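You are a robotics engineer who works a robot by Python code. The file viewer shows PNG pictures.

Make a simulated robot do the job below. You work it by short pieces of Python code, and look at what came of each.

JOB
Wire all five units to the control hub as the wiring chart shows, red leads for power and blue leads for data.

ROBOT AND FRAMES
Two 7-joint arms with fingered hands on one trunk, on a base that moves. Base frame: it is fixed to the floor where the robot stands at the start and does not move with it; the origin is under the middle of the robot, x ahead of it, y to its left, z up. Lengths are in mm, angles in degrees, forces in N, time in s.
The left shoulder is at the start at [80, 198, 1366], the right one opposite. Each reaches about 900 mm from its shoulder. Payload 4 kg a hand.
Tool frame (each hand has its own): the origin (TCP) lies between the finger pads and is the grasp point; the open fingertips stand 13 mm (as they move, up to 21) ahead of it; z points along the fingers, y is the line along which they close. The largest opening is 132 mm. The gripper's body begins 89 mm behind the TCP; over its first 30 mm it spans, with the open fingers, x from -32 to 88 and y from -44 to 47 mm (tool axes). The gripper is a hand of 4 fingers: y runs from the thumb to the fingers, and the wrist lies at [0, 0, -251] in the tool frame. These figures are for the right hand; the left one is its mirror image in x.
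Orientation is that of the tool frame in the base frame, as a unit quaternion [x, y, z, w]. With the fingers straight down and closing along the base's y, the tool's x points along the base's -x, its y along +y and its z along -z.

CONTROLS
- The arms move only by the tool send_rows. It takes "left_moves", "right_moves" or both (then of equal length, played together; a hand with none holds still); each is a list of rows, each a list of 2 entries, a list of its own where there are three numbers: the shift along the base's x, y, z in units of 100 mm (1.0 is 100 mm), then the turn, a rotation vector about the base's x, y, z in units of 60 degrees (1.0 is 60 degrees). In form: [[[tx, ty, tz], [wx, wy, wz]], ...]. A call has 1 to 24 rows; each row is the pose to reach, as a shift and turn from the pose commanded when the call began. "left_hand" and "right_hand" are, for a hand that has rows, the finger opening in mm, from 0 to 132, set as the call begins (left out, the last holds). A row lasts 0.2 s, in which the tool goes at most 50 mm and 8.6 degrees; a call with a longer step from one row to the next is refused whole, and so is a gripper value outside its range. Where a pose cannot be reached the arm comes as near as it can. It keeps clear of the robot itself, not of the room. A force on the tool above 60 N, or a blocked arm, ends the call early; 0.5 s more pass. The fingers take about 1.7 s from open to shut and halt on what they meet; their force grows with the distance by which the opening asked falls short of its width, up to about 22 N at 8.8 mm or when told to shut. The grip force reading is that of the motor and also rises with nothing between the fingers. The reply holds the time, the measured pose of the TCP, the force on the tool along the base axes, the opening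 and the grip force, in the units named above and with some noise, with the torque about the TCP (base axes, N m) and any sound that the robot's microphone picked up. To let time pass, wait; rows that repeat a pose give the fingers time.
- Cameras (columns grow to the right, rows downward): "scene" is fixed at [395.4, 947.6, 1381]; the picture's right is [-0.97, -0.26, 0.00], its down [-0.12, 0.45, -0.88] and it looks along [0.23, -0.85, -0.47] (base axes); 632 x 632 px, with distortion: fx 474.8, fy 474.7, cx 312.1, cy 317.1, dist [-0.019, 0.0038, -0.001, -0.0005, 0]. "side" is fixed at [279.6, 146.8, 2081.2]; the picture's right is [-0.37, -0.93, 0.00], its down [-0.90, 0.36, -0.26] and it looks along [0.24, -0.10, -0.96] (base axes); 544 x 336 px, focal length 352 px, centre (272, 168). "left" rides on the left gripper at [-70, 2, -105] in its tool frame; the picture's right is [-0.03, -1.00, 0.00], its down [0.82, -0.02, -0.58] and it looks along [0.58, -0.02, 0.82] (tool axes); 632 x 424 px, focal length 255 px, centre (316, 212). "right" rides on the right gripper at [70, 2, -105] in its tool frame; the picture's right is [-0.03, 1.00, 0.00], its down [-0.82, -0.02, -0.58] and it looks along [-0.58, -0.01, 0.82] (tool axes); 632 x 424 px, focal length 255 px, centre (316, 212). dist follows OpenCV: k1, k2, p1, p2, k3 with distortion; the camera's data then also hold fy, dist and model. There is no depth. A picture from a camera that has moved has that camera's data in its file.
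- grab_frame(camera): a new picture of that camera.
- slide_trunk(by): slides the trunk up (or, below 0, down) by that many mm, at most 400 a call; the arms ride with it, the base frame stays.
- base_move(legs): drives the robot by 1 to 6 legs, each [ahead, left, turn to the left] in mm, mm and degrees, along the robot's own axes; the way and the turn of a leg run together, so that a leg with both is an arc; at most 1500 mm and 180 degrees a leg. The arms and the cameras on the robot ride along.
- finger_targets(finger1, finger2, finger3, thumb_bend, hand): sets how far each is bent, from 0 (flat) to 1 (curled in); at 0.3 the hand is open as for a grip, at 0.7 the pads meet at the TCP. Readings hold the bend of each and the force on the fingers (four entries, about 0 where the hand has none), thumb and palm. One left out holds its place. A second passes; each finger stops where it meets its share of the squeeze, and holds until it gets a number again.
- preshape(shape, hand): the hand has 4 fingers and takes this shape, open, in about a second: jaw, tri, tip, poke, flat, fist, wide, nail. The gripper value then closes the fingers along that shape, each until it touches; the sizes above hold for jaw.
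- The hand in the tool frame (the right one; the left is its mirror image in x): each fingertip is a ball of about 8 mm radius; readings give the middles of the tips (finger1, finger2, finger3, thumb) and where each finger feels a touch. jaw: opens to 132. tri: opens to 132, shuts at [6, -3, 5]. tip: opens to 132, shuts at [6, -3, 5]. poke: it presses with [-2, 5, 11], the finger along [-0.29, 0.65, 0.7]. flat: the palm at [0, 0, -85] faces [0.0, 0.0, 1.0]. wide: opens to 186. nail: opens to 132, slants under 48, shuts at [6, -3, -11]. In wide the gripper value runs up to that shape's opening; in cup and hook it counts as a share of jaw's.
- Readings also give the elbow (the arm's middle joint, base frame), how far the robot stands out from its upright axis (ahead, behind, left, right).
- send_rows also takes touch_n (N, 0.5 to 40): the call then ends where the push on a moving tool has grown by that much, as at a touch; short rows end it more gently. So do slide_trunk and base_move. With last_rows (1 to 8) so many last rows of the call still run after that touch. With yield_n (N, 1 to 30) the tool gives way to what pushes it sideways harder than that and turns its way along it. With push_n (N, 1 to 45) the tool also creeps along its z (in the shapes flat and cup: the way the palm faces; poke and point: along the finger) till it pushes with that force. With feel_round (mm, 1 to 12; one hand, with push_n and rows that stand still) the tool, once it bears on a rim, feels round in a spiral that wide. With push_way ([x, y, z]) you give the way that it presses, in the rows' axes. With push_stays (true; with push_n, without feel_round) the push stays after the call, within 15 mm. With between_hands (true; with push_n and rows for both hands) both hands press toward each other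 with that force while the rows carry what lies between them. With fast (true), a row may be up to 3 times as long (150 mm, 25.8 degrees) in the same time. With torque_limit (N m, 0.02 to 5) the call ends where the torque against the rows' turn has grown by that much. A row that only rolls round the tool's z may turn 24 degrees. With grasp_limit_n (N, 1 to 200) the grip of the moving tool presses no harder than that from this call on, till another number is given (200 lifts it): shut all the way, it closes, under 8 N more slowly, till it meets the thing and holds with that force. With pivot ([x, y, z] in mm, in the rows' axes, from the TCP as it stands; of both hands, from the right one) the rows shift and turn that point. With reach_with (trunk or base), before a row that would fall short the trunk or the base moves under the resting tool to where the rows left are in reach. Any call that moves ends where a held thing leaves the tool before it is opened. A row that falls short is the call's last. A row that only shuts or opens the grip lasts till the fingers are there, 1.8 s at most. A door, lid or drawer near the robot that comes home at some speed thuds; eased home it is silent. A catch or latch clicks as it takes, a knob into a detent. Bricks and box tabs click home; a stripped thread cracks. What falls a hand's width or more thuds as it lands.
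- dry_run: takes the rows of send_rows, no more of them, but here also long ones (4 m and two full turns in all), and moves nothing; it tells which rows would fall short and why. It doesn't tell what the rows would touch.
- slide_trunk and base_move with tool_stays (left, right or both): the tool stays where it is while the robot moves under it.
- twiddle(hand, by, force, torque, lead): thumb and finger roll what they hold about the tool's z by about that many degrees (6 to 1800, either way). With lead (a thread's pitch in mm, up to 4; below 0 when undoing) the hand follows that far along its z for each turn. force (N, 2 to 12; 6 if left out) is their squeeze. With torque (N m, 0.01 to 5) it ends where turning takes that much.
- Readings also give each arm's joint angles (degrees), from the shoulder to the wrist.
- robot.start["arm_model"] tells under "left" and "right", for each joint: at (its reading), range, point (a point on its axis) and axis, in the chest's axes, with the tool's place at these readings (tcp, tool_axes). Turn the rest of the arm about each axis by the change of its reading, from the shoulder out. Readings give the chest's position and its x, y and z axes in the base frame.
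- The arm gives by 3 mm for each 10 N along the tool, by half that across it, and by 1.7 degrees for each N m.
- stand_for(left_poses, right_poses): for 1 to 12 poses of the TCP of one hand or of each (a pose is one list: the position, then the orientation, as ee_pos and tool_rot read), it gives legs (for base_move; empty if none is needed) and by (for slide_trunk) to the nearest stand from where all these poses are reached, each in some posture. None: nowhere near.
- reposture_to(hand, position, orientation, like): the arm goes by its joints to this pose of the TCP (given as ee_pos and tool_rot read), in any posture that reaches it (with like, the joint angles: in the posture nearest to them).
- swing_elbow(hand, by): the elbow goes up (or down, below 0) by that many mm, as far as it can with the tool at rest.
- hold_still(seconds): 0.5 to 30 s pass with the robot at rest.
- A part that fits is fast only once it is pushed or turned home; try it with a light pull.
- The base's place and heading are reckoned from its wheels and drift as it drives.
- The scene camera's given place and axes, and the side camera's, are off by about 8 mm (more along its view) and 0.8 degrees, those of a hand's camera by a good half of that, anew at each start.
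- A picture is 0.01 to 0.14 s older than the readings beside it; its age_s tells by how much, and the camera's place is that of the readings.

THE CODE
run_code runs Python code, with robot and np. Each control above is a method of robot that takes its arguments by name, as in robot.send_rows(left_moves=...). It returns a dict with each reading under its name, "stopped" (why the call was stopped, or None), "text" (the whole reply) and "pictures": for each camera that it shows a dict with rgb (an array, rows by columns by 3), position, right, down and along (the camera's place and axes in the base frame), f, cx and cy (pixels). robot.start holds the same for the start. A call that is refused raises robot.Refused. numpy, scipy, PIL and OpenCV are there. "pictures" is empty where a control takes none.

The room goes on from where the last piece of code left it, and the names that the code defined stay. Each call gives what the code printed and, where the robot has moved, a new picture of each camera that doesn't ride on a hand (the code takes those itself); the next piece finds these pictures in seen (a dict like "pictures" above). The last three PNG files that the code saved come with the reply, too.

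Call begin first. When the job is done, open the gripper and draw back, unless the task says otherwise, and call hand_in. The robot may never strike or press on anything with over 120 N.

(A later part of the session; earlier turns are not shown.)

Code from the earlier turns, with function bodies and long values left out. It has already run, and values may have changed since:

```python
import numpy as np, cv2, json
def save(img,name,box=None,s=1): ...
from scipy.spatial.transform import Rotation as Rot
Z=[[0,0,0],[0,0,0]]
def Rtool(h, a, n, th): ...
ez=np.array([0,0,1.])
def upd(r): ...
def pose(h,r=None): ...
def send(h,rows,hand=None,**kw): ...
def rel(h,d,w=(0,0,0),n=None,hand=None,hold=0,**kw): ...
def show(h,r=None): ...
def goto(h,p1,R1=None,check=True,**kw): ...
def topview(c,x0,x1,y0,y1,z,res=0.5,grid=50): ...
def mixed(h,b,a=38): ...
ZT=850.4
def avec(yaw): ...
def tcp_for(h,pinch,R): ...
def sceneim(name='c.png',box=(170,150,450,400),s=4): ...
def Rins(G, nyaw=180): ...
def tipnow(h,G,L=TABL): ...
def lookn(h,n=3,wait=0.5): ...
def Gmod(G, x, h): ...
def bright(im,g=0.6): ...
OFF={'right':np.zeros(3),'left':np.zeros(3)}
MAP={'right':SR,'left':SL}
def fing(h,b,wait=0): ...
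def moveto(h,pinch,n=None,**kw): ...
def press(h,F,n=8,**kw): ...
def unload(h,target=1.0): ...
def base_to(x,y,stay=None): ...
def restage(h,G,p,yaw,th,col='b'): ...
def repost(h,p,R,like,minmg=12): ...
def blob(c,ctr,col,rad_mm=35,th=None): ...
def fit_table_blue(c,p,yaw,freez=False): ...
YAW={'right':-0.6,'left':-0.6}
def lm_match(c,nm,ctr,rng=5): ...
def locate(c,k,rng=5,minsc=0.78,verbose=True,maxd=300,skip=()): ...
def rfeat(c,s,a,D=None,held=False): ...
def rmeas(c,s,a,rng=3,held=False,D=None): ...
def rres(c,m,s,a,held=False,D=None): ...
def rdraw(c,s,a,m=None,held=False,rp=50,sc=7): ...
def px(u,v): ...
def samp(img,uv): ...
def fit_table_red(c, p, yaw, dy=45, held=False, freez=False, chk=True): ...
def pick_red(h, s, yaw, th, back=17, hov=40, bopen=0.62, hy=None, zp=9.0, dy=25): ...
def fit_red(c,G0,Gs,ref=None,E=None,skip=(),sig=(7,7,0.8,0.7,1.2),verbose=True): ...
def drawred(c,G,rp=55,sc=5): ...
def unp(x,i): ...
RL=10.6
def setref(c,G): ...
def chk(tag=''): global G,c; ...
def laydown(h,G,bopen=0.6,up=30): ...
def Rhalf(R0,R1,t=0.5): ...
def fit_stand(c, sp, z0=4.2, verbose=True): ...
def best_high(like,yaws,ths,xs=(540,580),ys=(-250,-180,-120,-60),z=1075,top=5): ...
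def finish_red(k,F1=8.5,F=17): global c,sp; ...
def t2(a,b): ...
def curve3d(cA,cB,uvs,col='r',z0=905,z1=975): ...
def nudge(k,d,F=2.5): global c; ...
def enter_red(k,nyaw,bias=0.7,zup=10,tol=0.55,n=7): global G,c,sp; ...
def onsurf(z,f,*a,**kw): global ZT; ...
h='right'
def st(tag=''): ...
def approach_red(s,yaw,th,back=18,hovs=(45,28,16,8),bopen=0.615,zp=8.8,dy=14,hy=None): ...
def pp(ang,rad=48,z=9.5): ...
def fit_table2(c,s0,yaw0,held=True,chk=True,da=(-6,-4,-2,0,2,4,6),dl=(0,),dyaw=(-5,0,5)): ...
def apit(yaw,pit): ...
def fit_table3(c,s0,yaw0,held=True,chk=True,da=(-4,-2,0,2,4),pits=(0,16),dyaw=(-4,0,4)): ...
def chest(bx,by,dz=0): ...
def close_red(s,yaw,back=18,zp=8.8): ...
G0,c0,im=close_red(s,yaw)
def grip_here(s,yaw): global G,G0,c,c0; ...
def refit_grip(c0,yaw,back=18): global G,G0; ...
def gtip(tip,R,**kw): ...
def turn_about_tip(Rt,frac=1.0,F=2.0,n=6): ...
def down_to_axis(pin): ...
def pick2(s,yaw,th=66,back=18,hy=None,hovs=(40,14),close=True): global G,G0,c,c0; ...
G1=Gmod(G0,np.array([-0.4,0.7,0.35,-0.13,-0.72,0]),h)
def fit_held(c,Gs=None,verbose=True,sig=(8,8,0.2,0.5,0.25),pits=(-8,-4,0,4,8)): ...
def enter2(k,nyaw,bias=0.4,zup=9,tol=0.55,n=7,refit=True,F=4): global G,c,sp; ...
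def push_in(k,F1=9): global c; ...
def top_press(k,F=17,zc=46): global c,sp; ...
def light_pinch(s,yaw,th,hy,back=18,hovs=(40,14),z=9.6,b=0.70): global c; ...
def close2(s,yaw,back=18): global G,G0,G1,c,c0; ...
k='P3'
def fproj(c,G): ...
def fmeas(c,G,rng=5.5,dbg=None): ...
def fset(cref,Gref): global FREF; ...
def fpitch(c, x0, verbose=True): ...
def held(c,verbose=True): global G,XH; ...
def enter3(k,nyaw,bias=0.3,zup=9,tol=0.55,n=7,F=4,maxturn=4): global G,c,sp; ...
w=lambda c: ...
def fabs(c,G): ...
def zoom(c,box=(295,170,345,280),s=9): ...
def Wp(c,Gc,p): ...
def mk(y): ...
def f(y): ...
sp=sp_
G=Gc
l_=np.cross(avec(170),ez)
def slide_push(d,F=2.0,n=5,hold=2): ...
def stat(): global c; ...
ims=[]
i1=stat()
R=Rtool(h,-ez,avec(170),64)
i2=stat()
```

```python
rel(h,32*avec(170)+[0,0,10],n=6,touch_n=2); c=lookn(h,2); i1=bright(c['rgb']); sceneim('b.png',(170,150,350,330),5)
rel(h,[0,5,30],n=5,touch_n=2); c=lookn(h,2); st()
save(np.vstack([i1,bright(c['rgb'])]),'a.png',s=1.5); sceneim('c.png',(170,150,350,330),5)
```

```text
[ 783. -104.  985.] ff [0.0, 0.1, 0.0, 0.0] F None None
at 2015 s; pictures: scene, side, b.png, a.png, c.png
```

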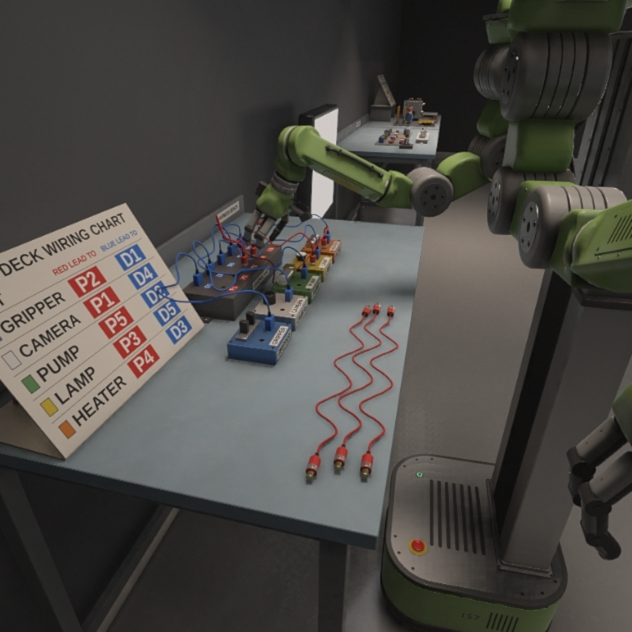

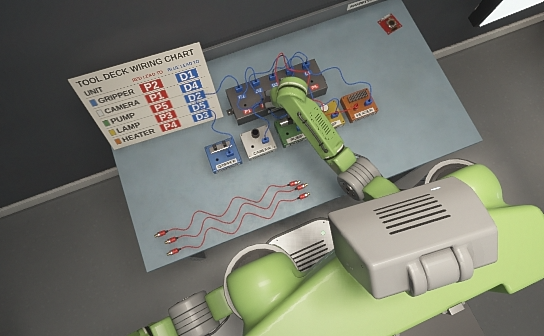

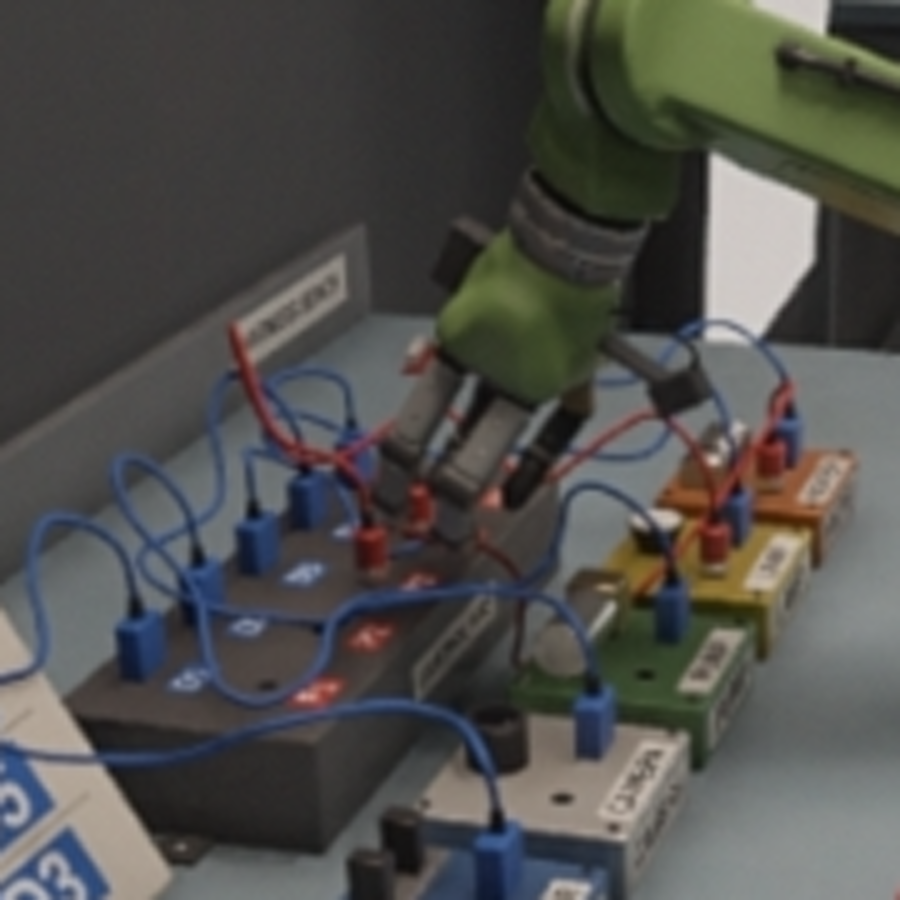

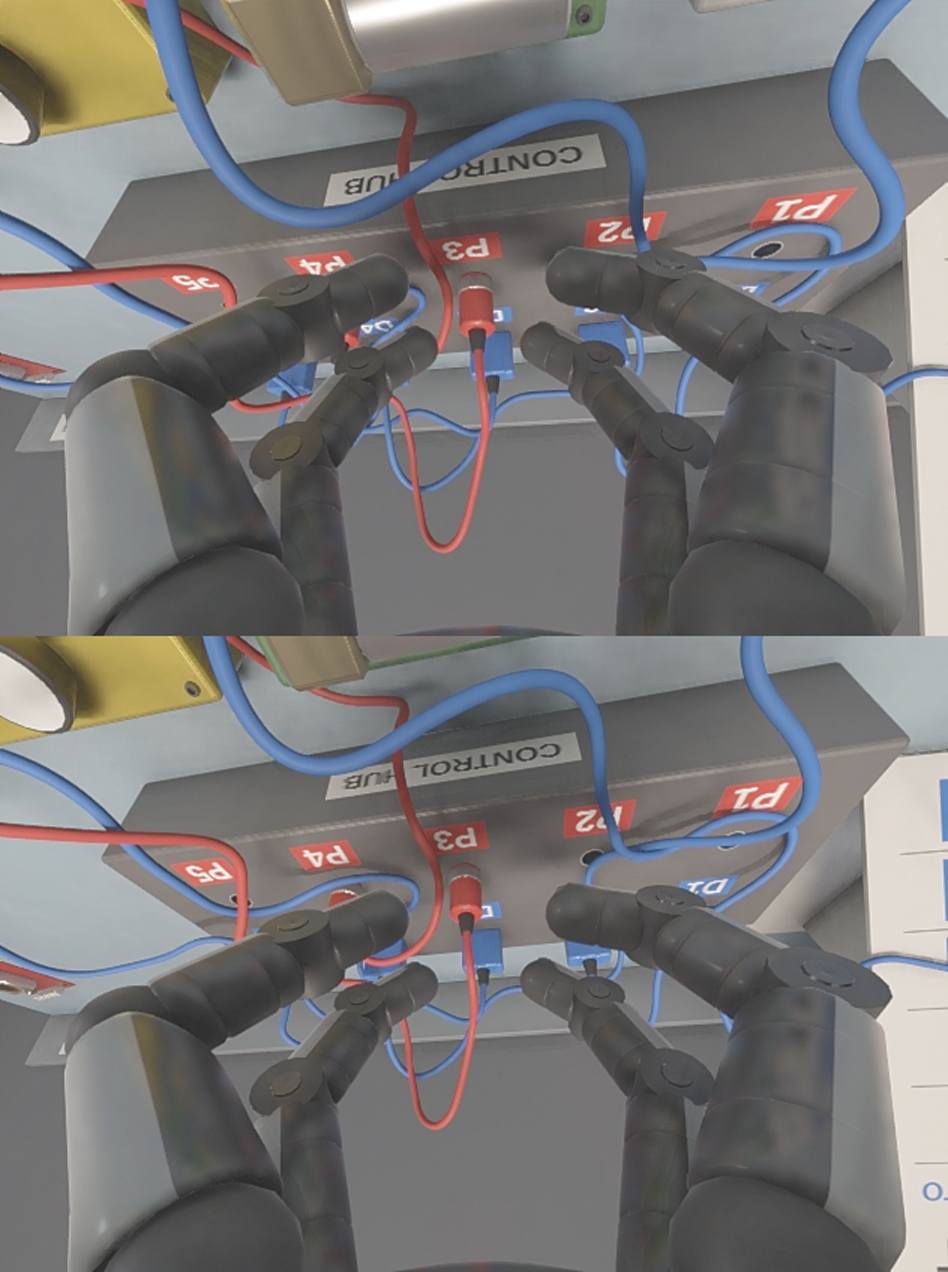

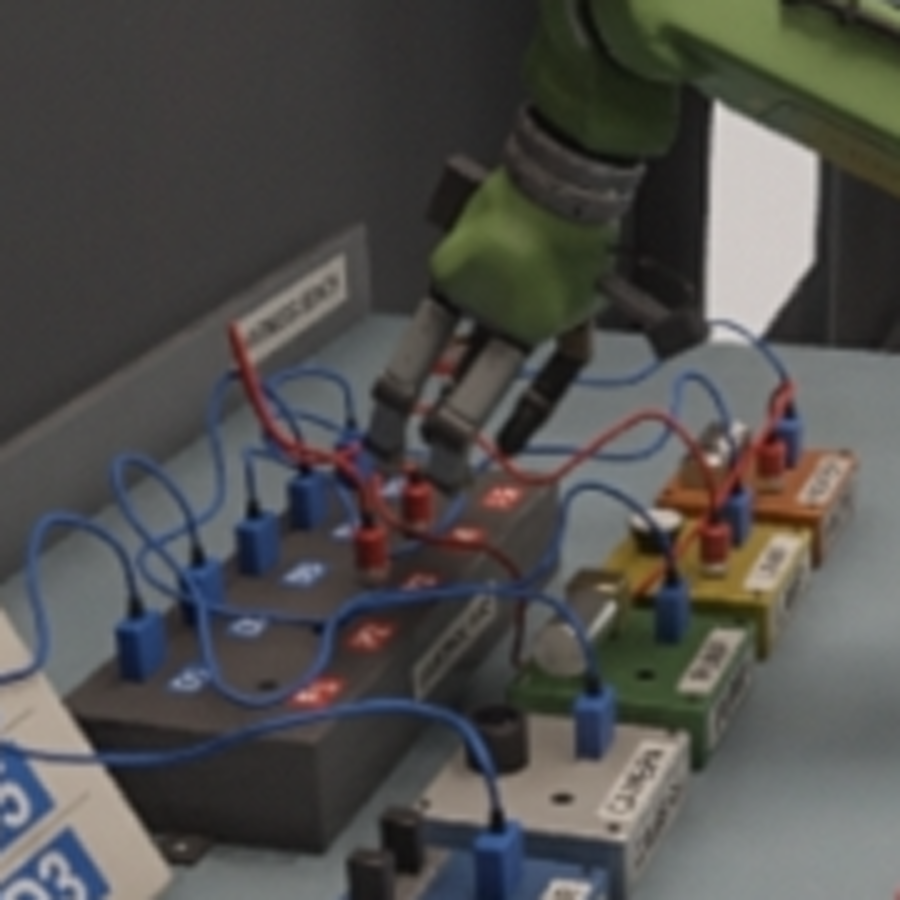

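```python
moveto(h,[790,-110,1060],touch_n=2)
R=Rtool(h,avec(178),ez,5); goto(h,tcp_for(h,[790,-200,1050],R),R); c1=lookn(h,2)
goto(h,tcp_for(h,[790,-290,1050],R),R); c2=lookn(h,2)
sp_,sy,ob=locate(c2,'P5',rng=8); print(sp_)
save(np.vstack([bright(c1['rgb']),bright(c2['rgb'])]),'a.png',s=2)
```

```text
sock P5 off [ -8.03 -24.    -0.09  -2.14] P1:0.95 P5:0.95 LP2:0.95 LP5:0.94 res 0.2
[ 826.44 -249.6   910.05]
at 2022 s; pictures: scene, side, a.png
```

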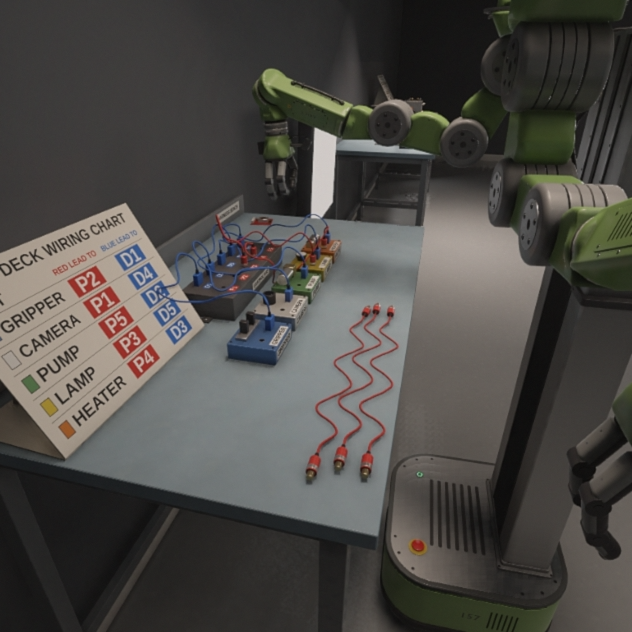

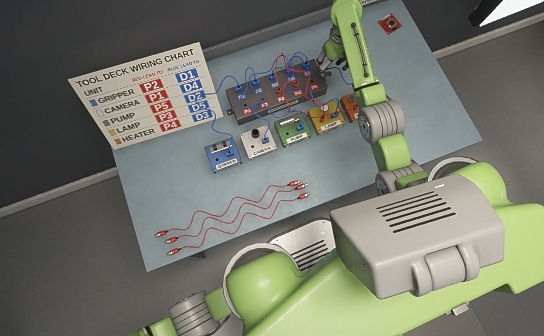

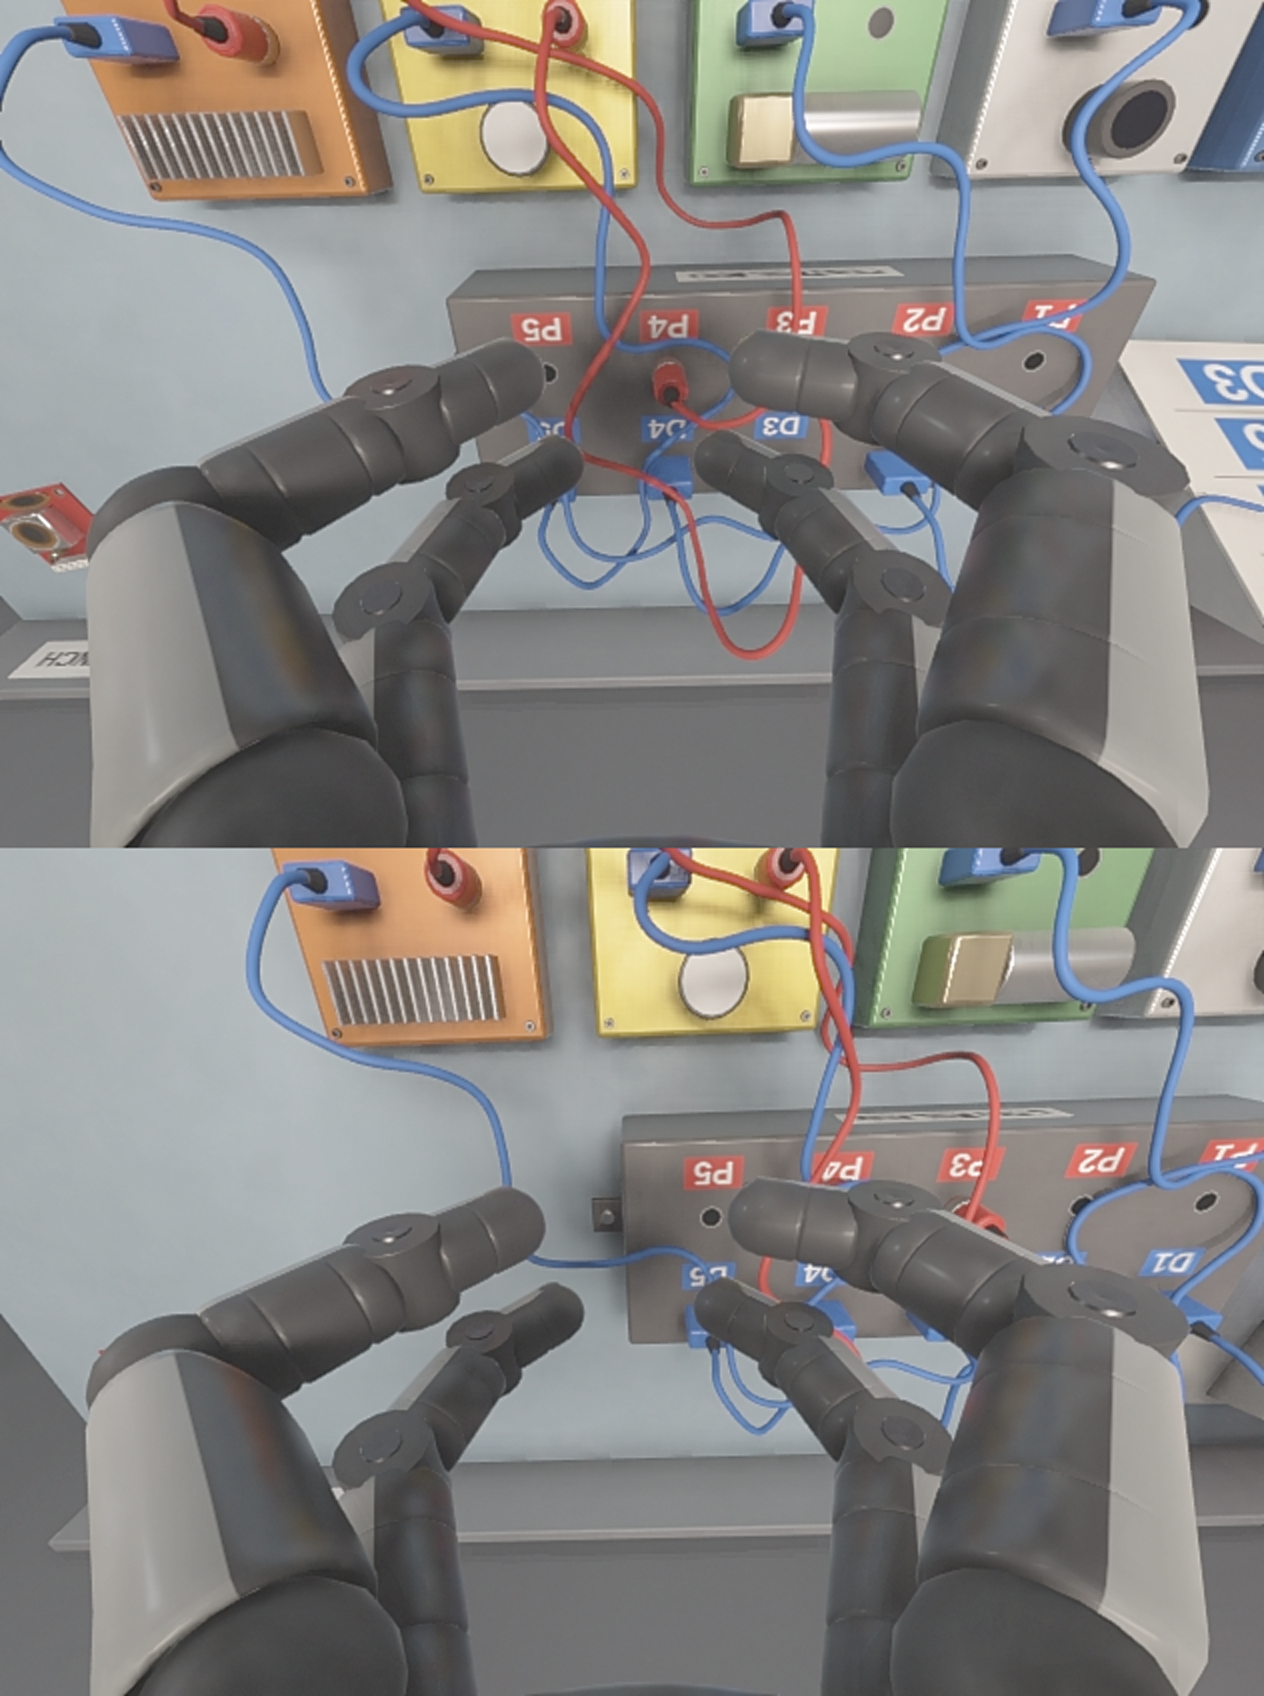

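```python
goto(h,tcp_for(h,[760,-250,1070],R),R)
base_to(55,-30); R=Rtool(h,avec(200),ez,5); goto(h,tcp_for(h,[580,-240,1030],R),R)
base_to(55,200)
R=Rtool(h,avec(270),ez,35); goto(h,tcp_for(h,[500,-60,960],R),R); c=lookn(h,2); show(h)
save(bright(topview(c,420,600,-110,130,ZT+4,res=0.25,grid=20)),'a.png'); save(bright(c['rgb']),'b.png',s=1.5)
```

```text
base [54.4, -32.1, -0.6] None ['stops so far: 1']
base [54.8, 200.6, -0.2] None ['stops so far: 1']
right [498.1, -74.2, 974.4] F [-0.5, -0.6, -0.6] open 38.4 ff [0.1, 0.1, 0.1, 0.0, 0.0, 0.0] q [-10.4, -25.2, 67.6, 65.0, 18.5, -142.1, -126.4] elb [203.4, 17.2, 1121.1] ['stops so far: 1']
at 2033 s; pictures: scene, side, a.png, b.png
```

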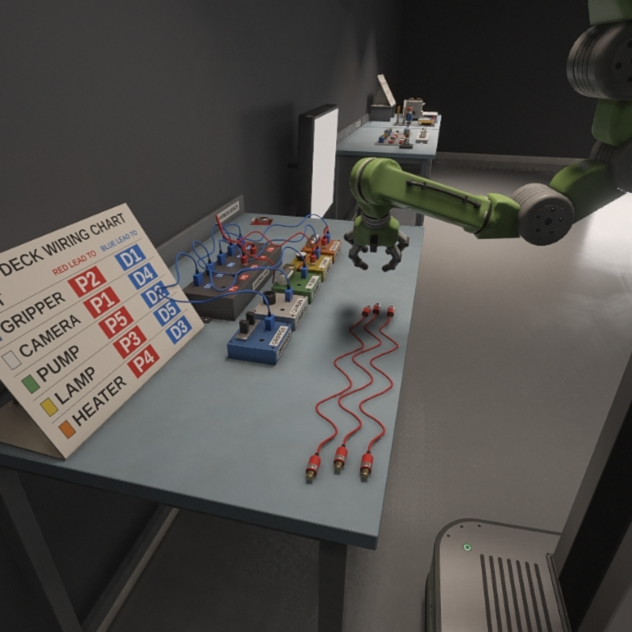

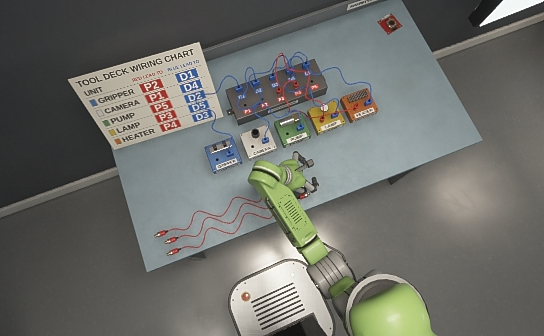

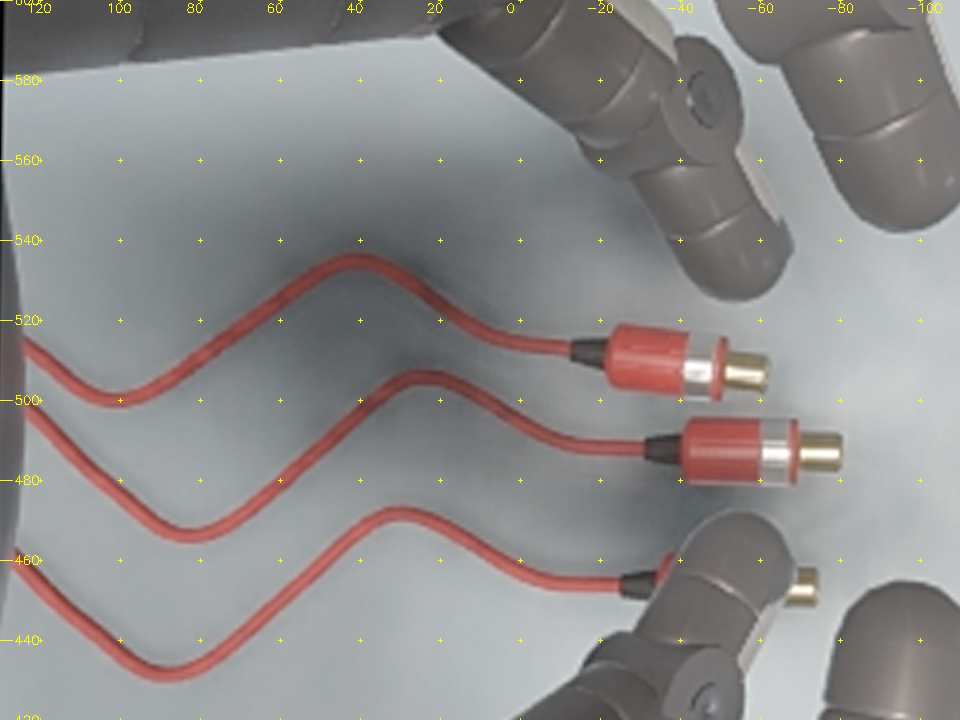

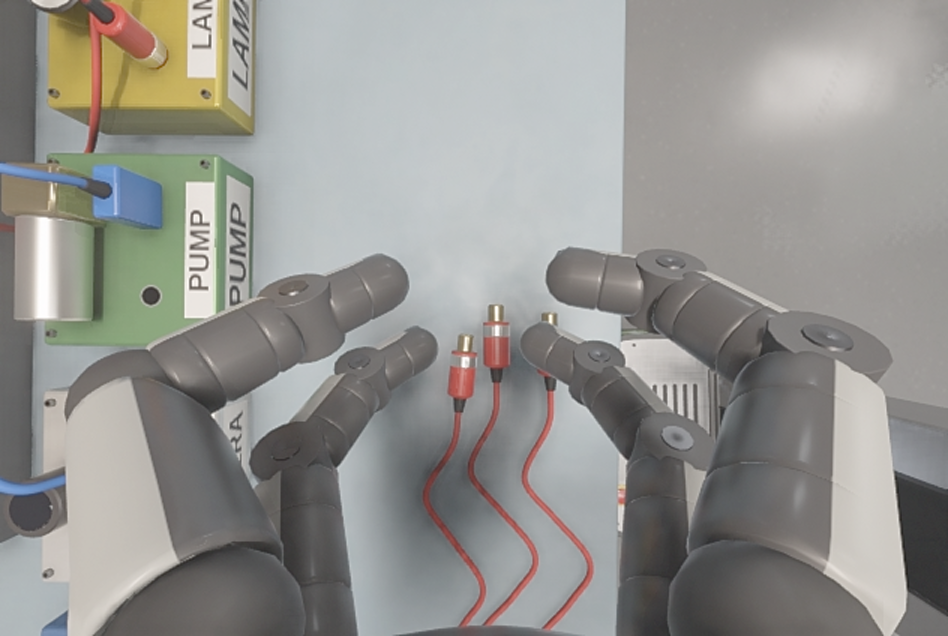

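```python
R=Rtool(h,avec(225),ez,18); goto(h,[500,-60,960],R)
upd(robot.preshape(shape='jaw',hand=h)); send(h,[Z]*6,hand=100); r=upd(robot.hold_still(seconds=0.5)); ft=np.array(r[h+'_fingertips']); TB=ft[1]
R=Rtool(h,avec(180),ez,18); R=Rot.from_rotvec([np.radians(-5),0,0]).as_matrix()@R; print((R@(ft-TB).T).T.round(1))
goto(h,np.array([499.5,-12,ZT+40])-R@TB,R); c=lookn(h,2); p_,R_=pose(h); print(p_+R_@TB)
save(bright(topview(c,440,560,-90,50,ZT+5,res=0.2,grid=20)),'a.png'); save(bright(c['rgb']),'b.png',s=1.5)
```

```text
[[ -33.8    0.6   11. ]
 [   0.     0.     0. ]
 [   0.7 -114.7   10.6]
 [ -34.5 -114.1   22.2]]
[501.66  -9.68 890.99]
at 2041 s; pictures: scene, side, a.png, b.png
```

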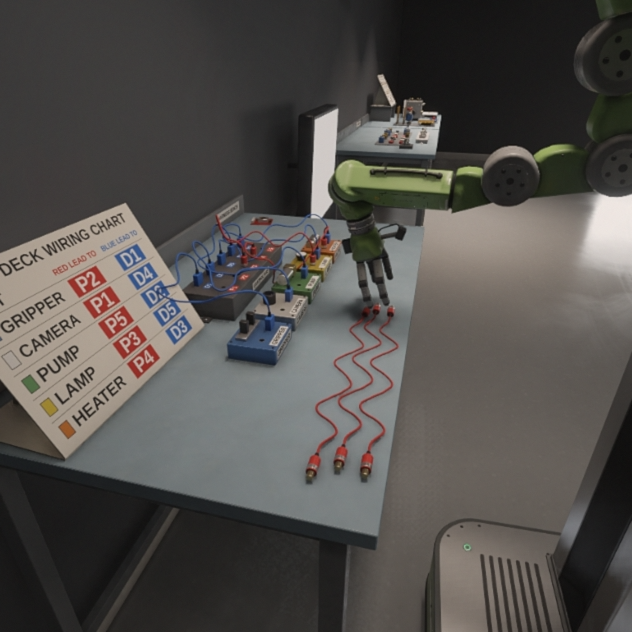

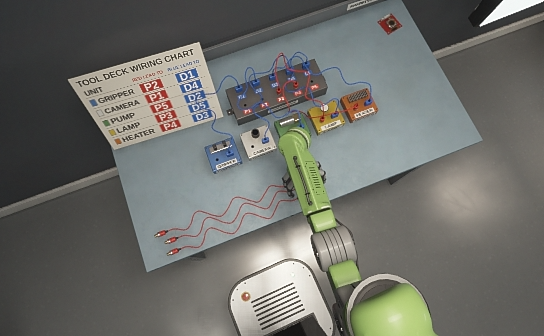

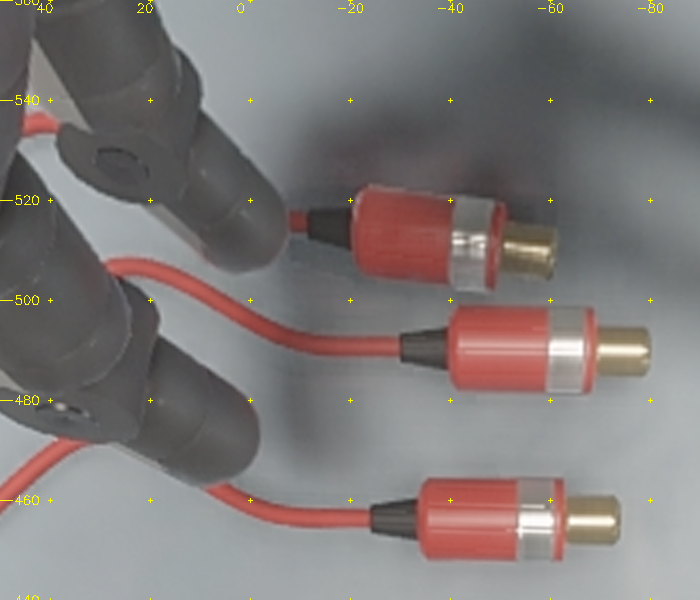

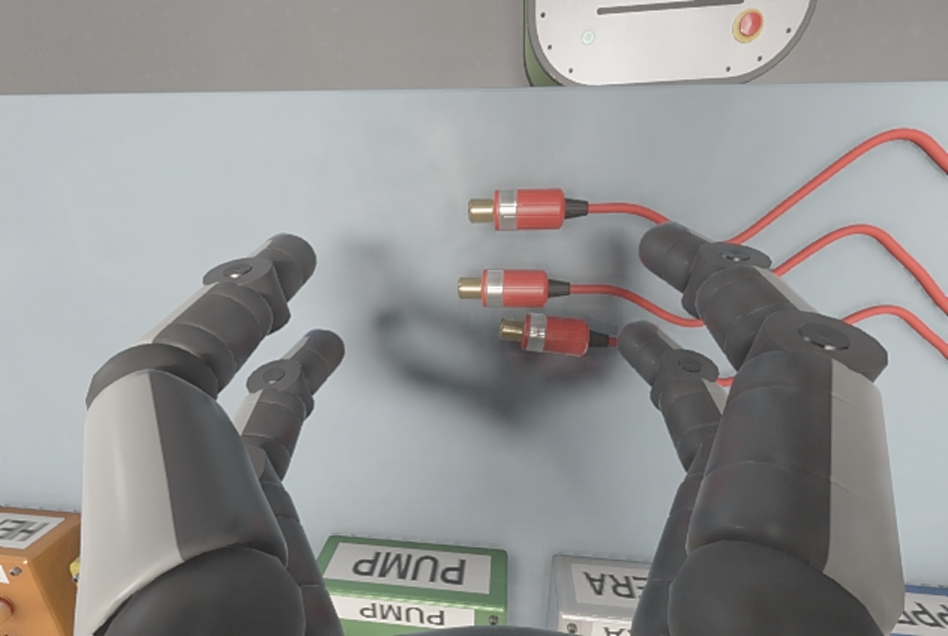

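```python
r=goto(h,np.array([501.5,-12,ZT+10.5])-R@TB,R,step=8,touch_n=1.5); st()
r=rel(h,[48,0,0],n=16); c=lookn(h,1); i1=bright(c['rgb'])
rel(h,[-4,0,0]); rel(h,[-5,0,50],n=5); c=lookn(h,2)
save(np.vstack([i1,bright(c['rgb'])]),'b.png',s=1.3)
```

```text
[485. -70. 876.] ff [0.0, 0.0, 0.0, 0.0] F None None
at 2049 s; pictures: scene, side, b.png
```

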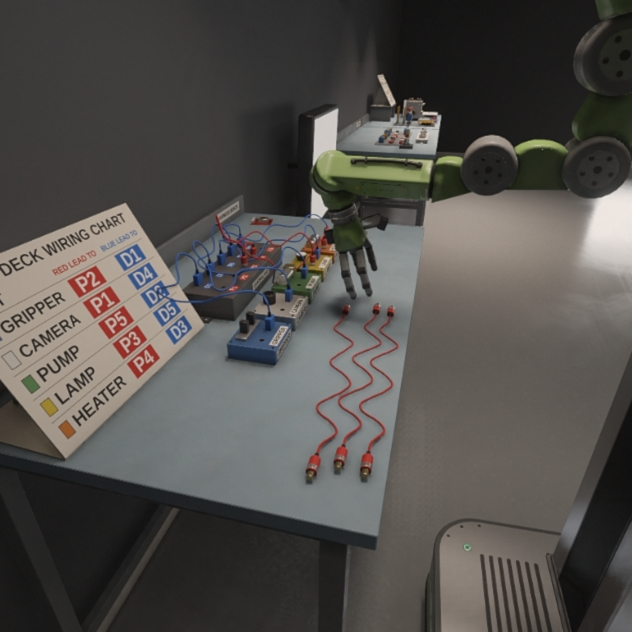

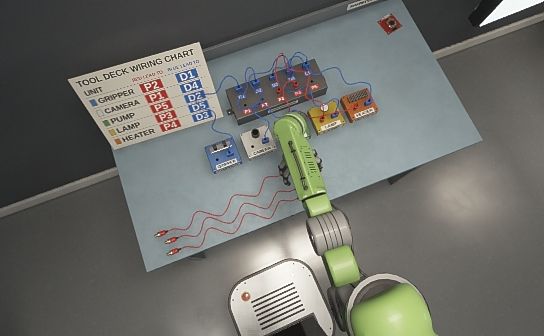

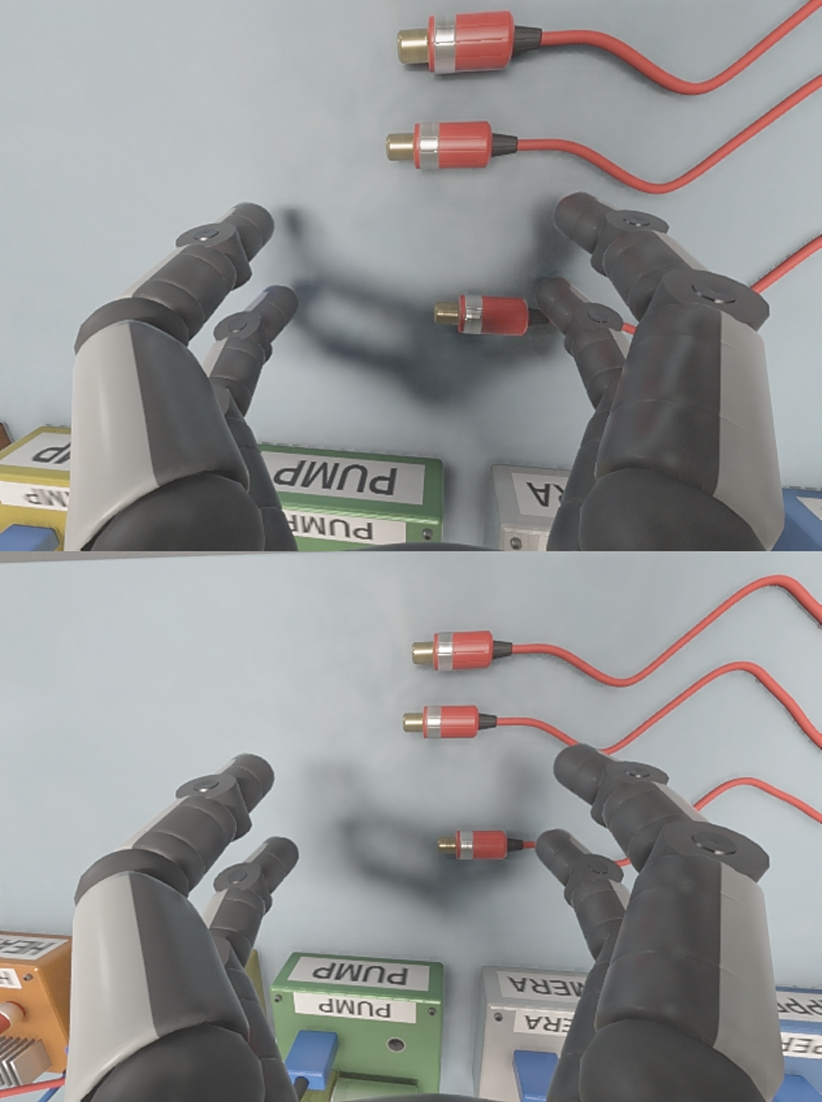

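```python
c=lookn(h,2); s,yaw,im=fit_table_red(c,[557,-33],270,dy=20,chk=False)
R=Rtool(h,avec(225),ez,18); goto(h,[545,-50,950],R); print(mixed(h,0.61))
R=Rtool(h,avec(270),ez,45); goto(h,tcp_for(h,[s[0],s[1]+18,ZT+90],R),R)
R=Rtool(h,avec(yaw),ez,66); goto(h,tcp_for(h,[s[0],s[1]+18,ZT+65],R),R); c=lookn(h,2); s,yaw,pit,im=fit_table3(c,s,yaw,da=(-6,-3,0,3,6))
def hover2(s,yaw,th=66,back=18,hy=None,hovs=(35,14)):
    global c
    fing(h,0.62)
    for i,hv in enumerate(hovs):
        a=avec(yaw); R=Rtool(h,a if hy is None else avec(hy),ez,th); pin=np.r_[s[:2],ZT+8.6]-back*a
        goto(h,tcp_for(h,pin+[0,0,hv],R),R,step=15 if i==0 else 10); c=lookn(h,2); s,yaw,pit,im=fit_table3(c,s,yaw,pits=(0,17),da=(-3,0,3),dyaw=(-3,3))
        assert pit==0
    return s,yaw
s,yaw=hover2(s,yaw); close2(s,yaw,18); fset(c0,G0); XH=np.zeros(5)
```

```text
red [557.94 -52.13 858.4 ] yaw 271.2 med 0.14 bad 3
[[17.8, 26.7, -11.0], [-18.0, 17.6, 2.5], [-18.6, -18.4, 2.0], [18.4, -27.6, -10.8]]
red [558.7 -52.  858.4] yaw 270.0 pitch 0 score 0.21 bad 1
red [557.  -51.9 858.4] yaw 270.0 pitch 0 score 0.2 bad 1
red [558.2 -52.7 858.4] yaw 270.0 pitch 0 score 0.19 bad 0
STOPPED stopped in row 3 (right hand): the force on the tool changed by as much as was asked; the commanded pose now lies on the row's line, as far along as the tool got
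STOPPED stopped in row 3 (right hand): the held thing left the tool; the commanded pose is now the measured one
pinch height 8.2 ff [0.0, 0.0] off [-1.14 -1.46]
red [556.5 -52.4 858.4] yaw 270.1 pitch 0 score 0.25 bad 1
err [ 0.49 -1.78  0.21]
grip [6.7, 6.7] [[-18.5, 14.1, 4.7], [-18.8, -12.5, 5.8]] [-0.23, -0.28, -0.07]
red [556.4 -51.5 858.4] yaw 270.6 pitch 0 score 0.3 bad 2
pinch in plug frame [-15.35  -0.06  -0.49]
held: pitch,yaw,ax,lat,nrm [-1.34 -0.58 -0.1   0.18  0.1 ] res [ 0.   0.2 -0.3  0.3  0.2  2.   0.1 -0.6  0.4  0.2 -0.2  0.   0.2 -0.4]
     [558. -35. 871.] [[-18.5, 14.1, 4.7], [-18.8, -12.5, 5.8]] [6.7, 6.8] [0.02, 0.13, -0.49]
held: pitch,yaw,ax,lat,nrm [-0.95  0.32  0.34 -0.07 -0.59] res [-0.1 -0.  -0.2  0.2  0.1  0.2  0.1 -0.6  0.2  0.1  0.  -0.1  0.  -0.2]
     [560. -35. 890.] [[-18.5, 14.1, 4.7], [-18.8, -12.5, 5.8]] [6.6, 6.7] [0.31, -0.27, 0.3]
ref {'tip': array([-0.32,  0.04]), 'g2': array([-2.12,  0.12]), 'bb': array([-0.34,  0.12]), 'bt': array([3.38, 0.11])}
at 2079 s; pictures: scene, side, a.png
```

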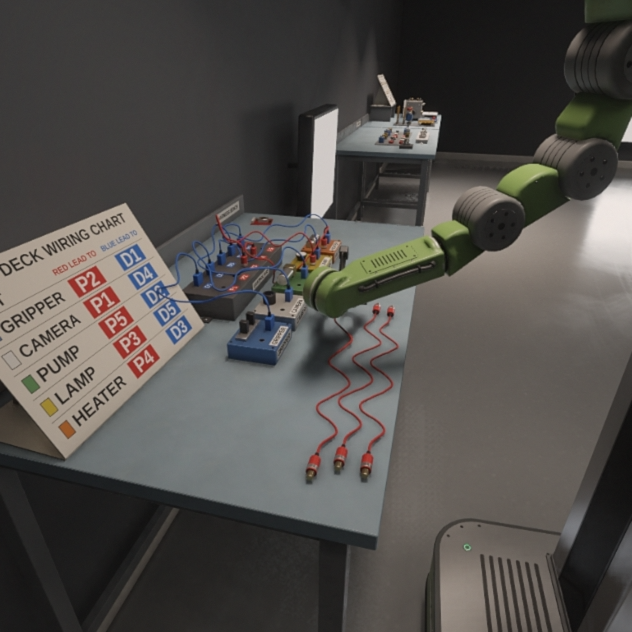

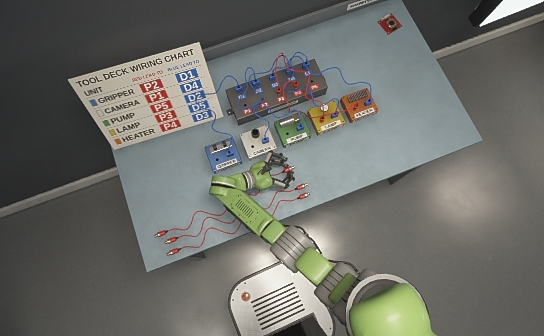

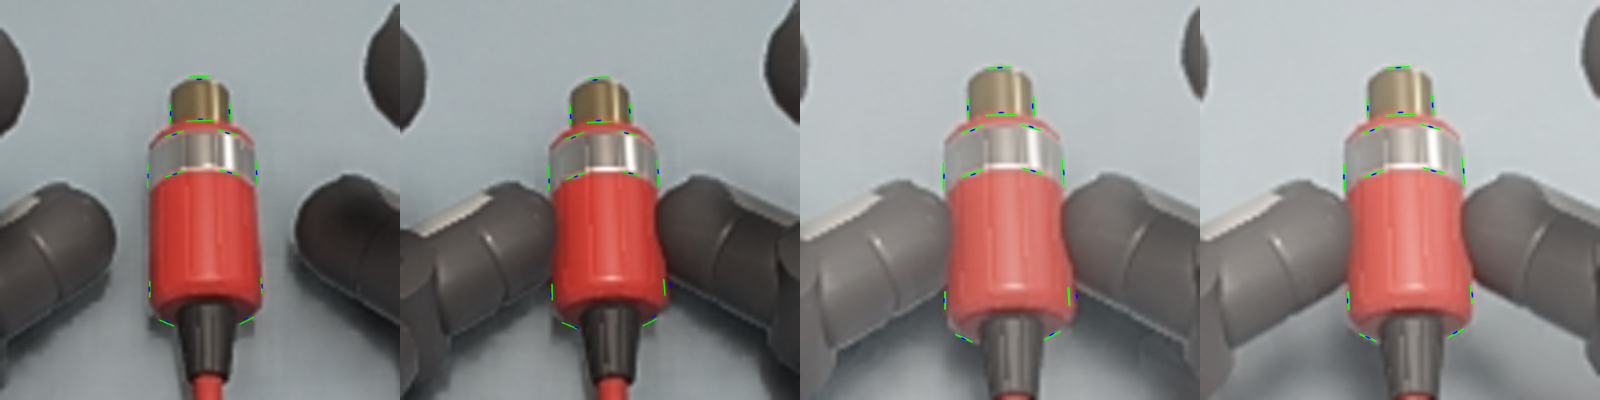

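```python
k='pumpP'; sp=MAP[h][k]+OFF[h]+[6,4,0]; print(sp)
rel(h,[25,-10,15]); base_to(55,150)
Rn=Rins(G,148); R0=pose(h)[1]; dR=Rot.from_matrix(Rn@R0.T).as_rotvec(); Rm=Rot.from_rotvec(dR*0.5).as_matrix()@R0
gtip([575,-105,915],Rm,step=15,astep=5)
gtip([590,-85,940],Rn,step=15,astep=5); c=lookn(h,2); held(c)
Rn=Rins(G,148); gtip(sp+[-35,8,50],Rn,step=12,touch_n=3); c=lookn(h,2); held(c); sp_,sy,ob=locate(c,k,rng=10); sp=sp_; OFF[h]=sp-MAP[h][k]; YAW[h]=sy
Rn=Rins(G,148); gtip(sp+[0,0,26],Rn,step=10,touch_n=3); c=lookn(h,2); held(c); sp_,sy,ob=locate(c,k,rng=6); sp=sp_; OFF[h]=sp-MAP[h][k]
save(bright(c['rgb']),'a.png',s=1.5); save(drawred(c,G,50,5),'b.png'); sceneim('c.png',(230,170,420,470),3)
```

```text
[687.34 -89.27 885.62]
base [51.4, 151.9, -0.3] None ['stops so far: 1']
goto off right 4.4 0.4 ["right joints allow a turn about the tool's z of: [230.0, -120.0]", 'stops so far: 1']
tip [ 576.3 -101.   915.5] ff [0.1, 6.9, 6.8, 0.0] F [0.1, -0.9, -0.6] None
tip [587.6 -85.9 941. ] ff [0.0, 6.8, 6.8, 0.0] F [0.6, 0.2, -0.5] None
  pitch 4.0 ax -0.56 res [ 0.1 -0.5  0.4 -0. ] str [np.float32(0.017), np.float32(0.11), np.float32(0.165), np.float32(0.087)]
tip [653.1 -82.3 935.2] ff [0.1, 6.8, 6.9, 0.1] F [0.8, 0.4, -0.1] None
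  pitch 3.4 ax -0.68 res [ 0.2 -0.8  0.3 -0. ] str [np.float32(0.008), np.float32(0.11), np.float32(0.167), np.float32(0.086)]
sock pumpP off [ -0.93 -21.59  -0.88  -2.38] camP:0.99 pumpP:0.96 P5:0.86 pumpL0:0.87 res 1.0
tip [683.2 -90.5 911.7] ff [0.0, 6.7, 6.8, 0.0] F [-0.4, -0.1, 0.3] None
  pitch 10.9 ax 0.17 res [ 0.  -0.2  0.2 -0. ] str [np.float32(0.011), np.float32(0.103), np.float32(0.162), np.float32(0.088)]
sock pumpP off [  0.11 -22.66  -0.73  -2.25] pumpP:0.92 pumpL1:0.91 LP2:0.89 LP4:0.87 res 0.6
at 2096 s; pictures: scene, side, a.png, b.png, c.png
```

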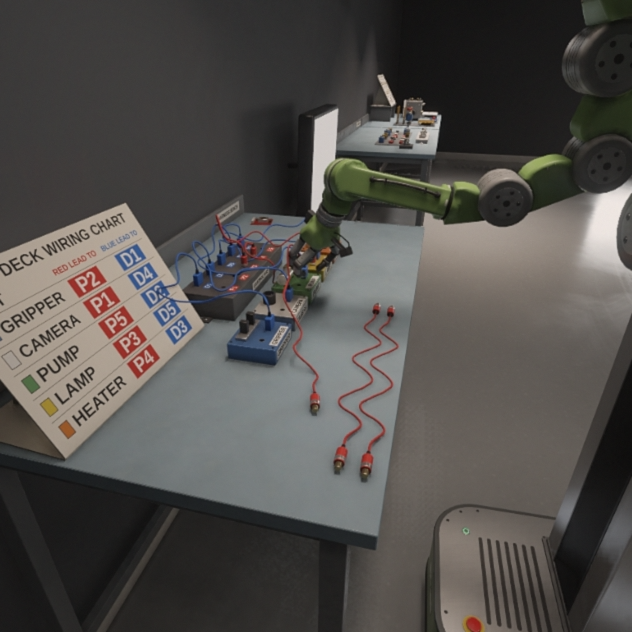

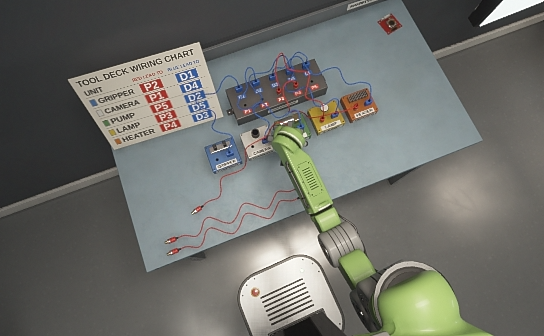

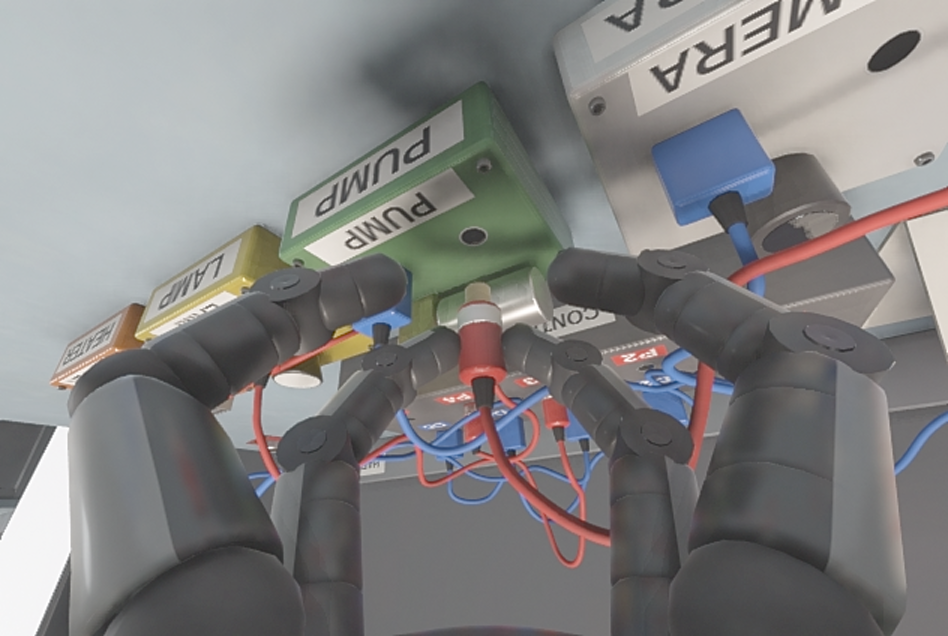

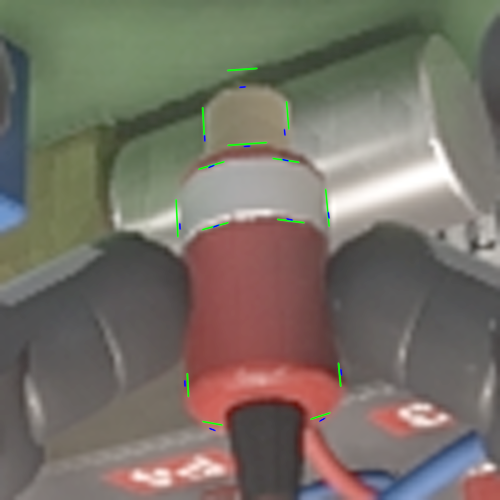

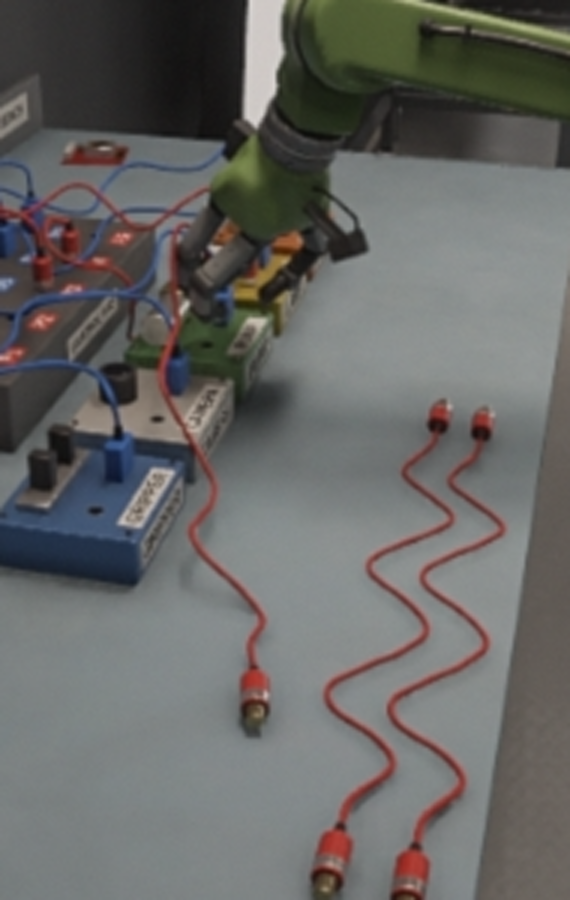

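```python
import inspect
print(XH, k, sp)
print(G0); print(G1); print(G)
print(stat())
```

```text
[10.89  1.2   0.17  0.03  0.  ] pumpP [683.77 -90.49 885.42]
(array([-12.03,   0.53,  19.11]), array([[ 0.4 , -0.01,  0.92],
       [-0.01, -1.  , -0.  ],
       [ 0.92, -0.01, -0.4 ]]))
(array([-12.67,   0.51,  19.75]), array([[ 0.39, -0.01,  0.92],
       [-0.02, -1.  , -0.  ],
       [ 0.92, -0.02, -0.39]]))
(array([-9.88,  0.15, 18.63]), array([[ 0.55, -0.02,  0.83],
       [-0.04, -1.  ,  0.01],
       [ 0.83, -0.04, -0.55]]))
pinch [-1.8  0.  52.3] [0.1, 6.9, 6.8, 0.0] [0.11, 0.25, -0.42] [[-18.5, 14.1, 4.7], [-18.8, -12.5, 5.8]]
[[[ 91 109  81]
  [ 91 109  81]
  [ 91 109  81]
  ...
  [ 77  90  71]
  [ 77  90  71]
  [ 77  90  71]]

 [[ 91 109  81]
  [ 91 109  81]
  [ 91 109  81]
  ...
  [ 77  90  71]
  [ 77  90  71]
  [ 77  90  71]]

 [[ 91 109  81]
  [ 91 109  81]
  [ 91 109  81]
  ...
  [ 77  90  71]
  [ 77  90  71]
  [ 77  90  71]]

 ...

 [[146 138 135]
  [146 138 135]
  [146 138 135]
  ...
  [209 130 125]
  [211 131 125]
  [211 131 125]]

 [[146 138 135]
  [146 138 135]
  [146 138 135]
  ...
  [208 130 125]
  [210 131 125]
  [210 131 125]]

 [[146 138 135]
  [146 138 135]
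  [146 138 135]
  ...
  [208 130 125]
  [210 131 125]
  [210 131 125]]]
at 2096 s; pictures: scene, side
```

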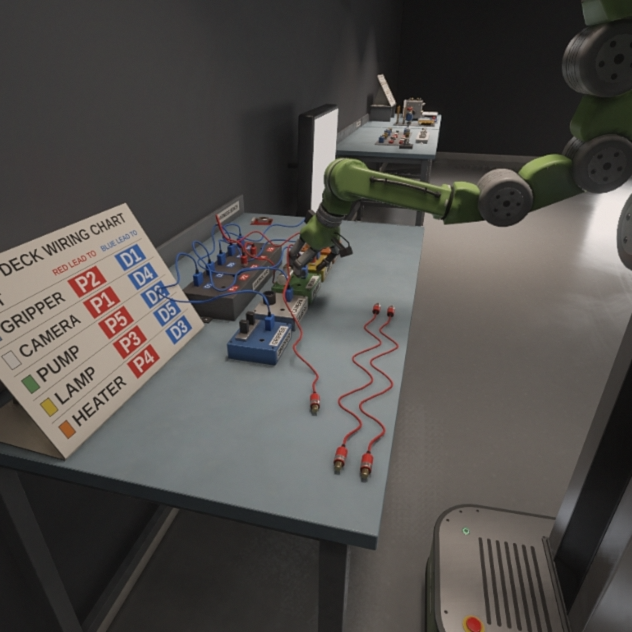

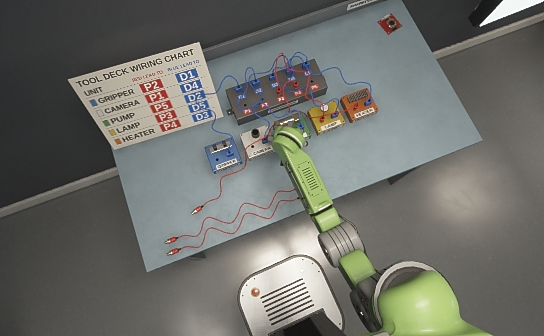

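```python
XH=np.array([3.5,1.2,-0.3,0.03,0.]); G=Gmod(G1,np.r_[XH,0],h)
c=lookn(h,3); G_,x=fit_held(c); print(x)
save(np.hstack([drawred(c,G,60,5),drawred(c,G_,60,5)]),'a.png'); save(c,'b.png',None,2)
print(tipnow(h,G,RL)-sp, np.degrees((pose(h)[1]@G[1][:,0])[:2]))
```

```text
held [ 1.66  1.24 -0.05  0.    0.04] score 0.32 [0.  0.4 0.5 0.6 0.3 0.1 0.2 0.4 0.6 0.3 0.2 0.3 0.5 0.1]
[ 1.66  1.24 -0.05  0.    0.04]
[-0.59  0.14 26.3 ] [ 0.17 -0.26]
at 2097 s; pictures: scene, side, a.png, b.png
```

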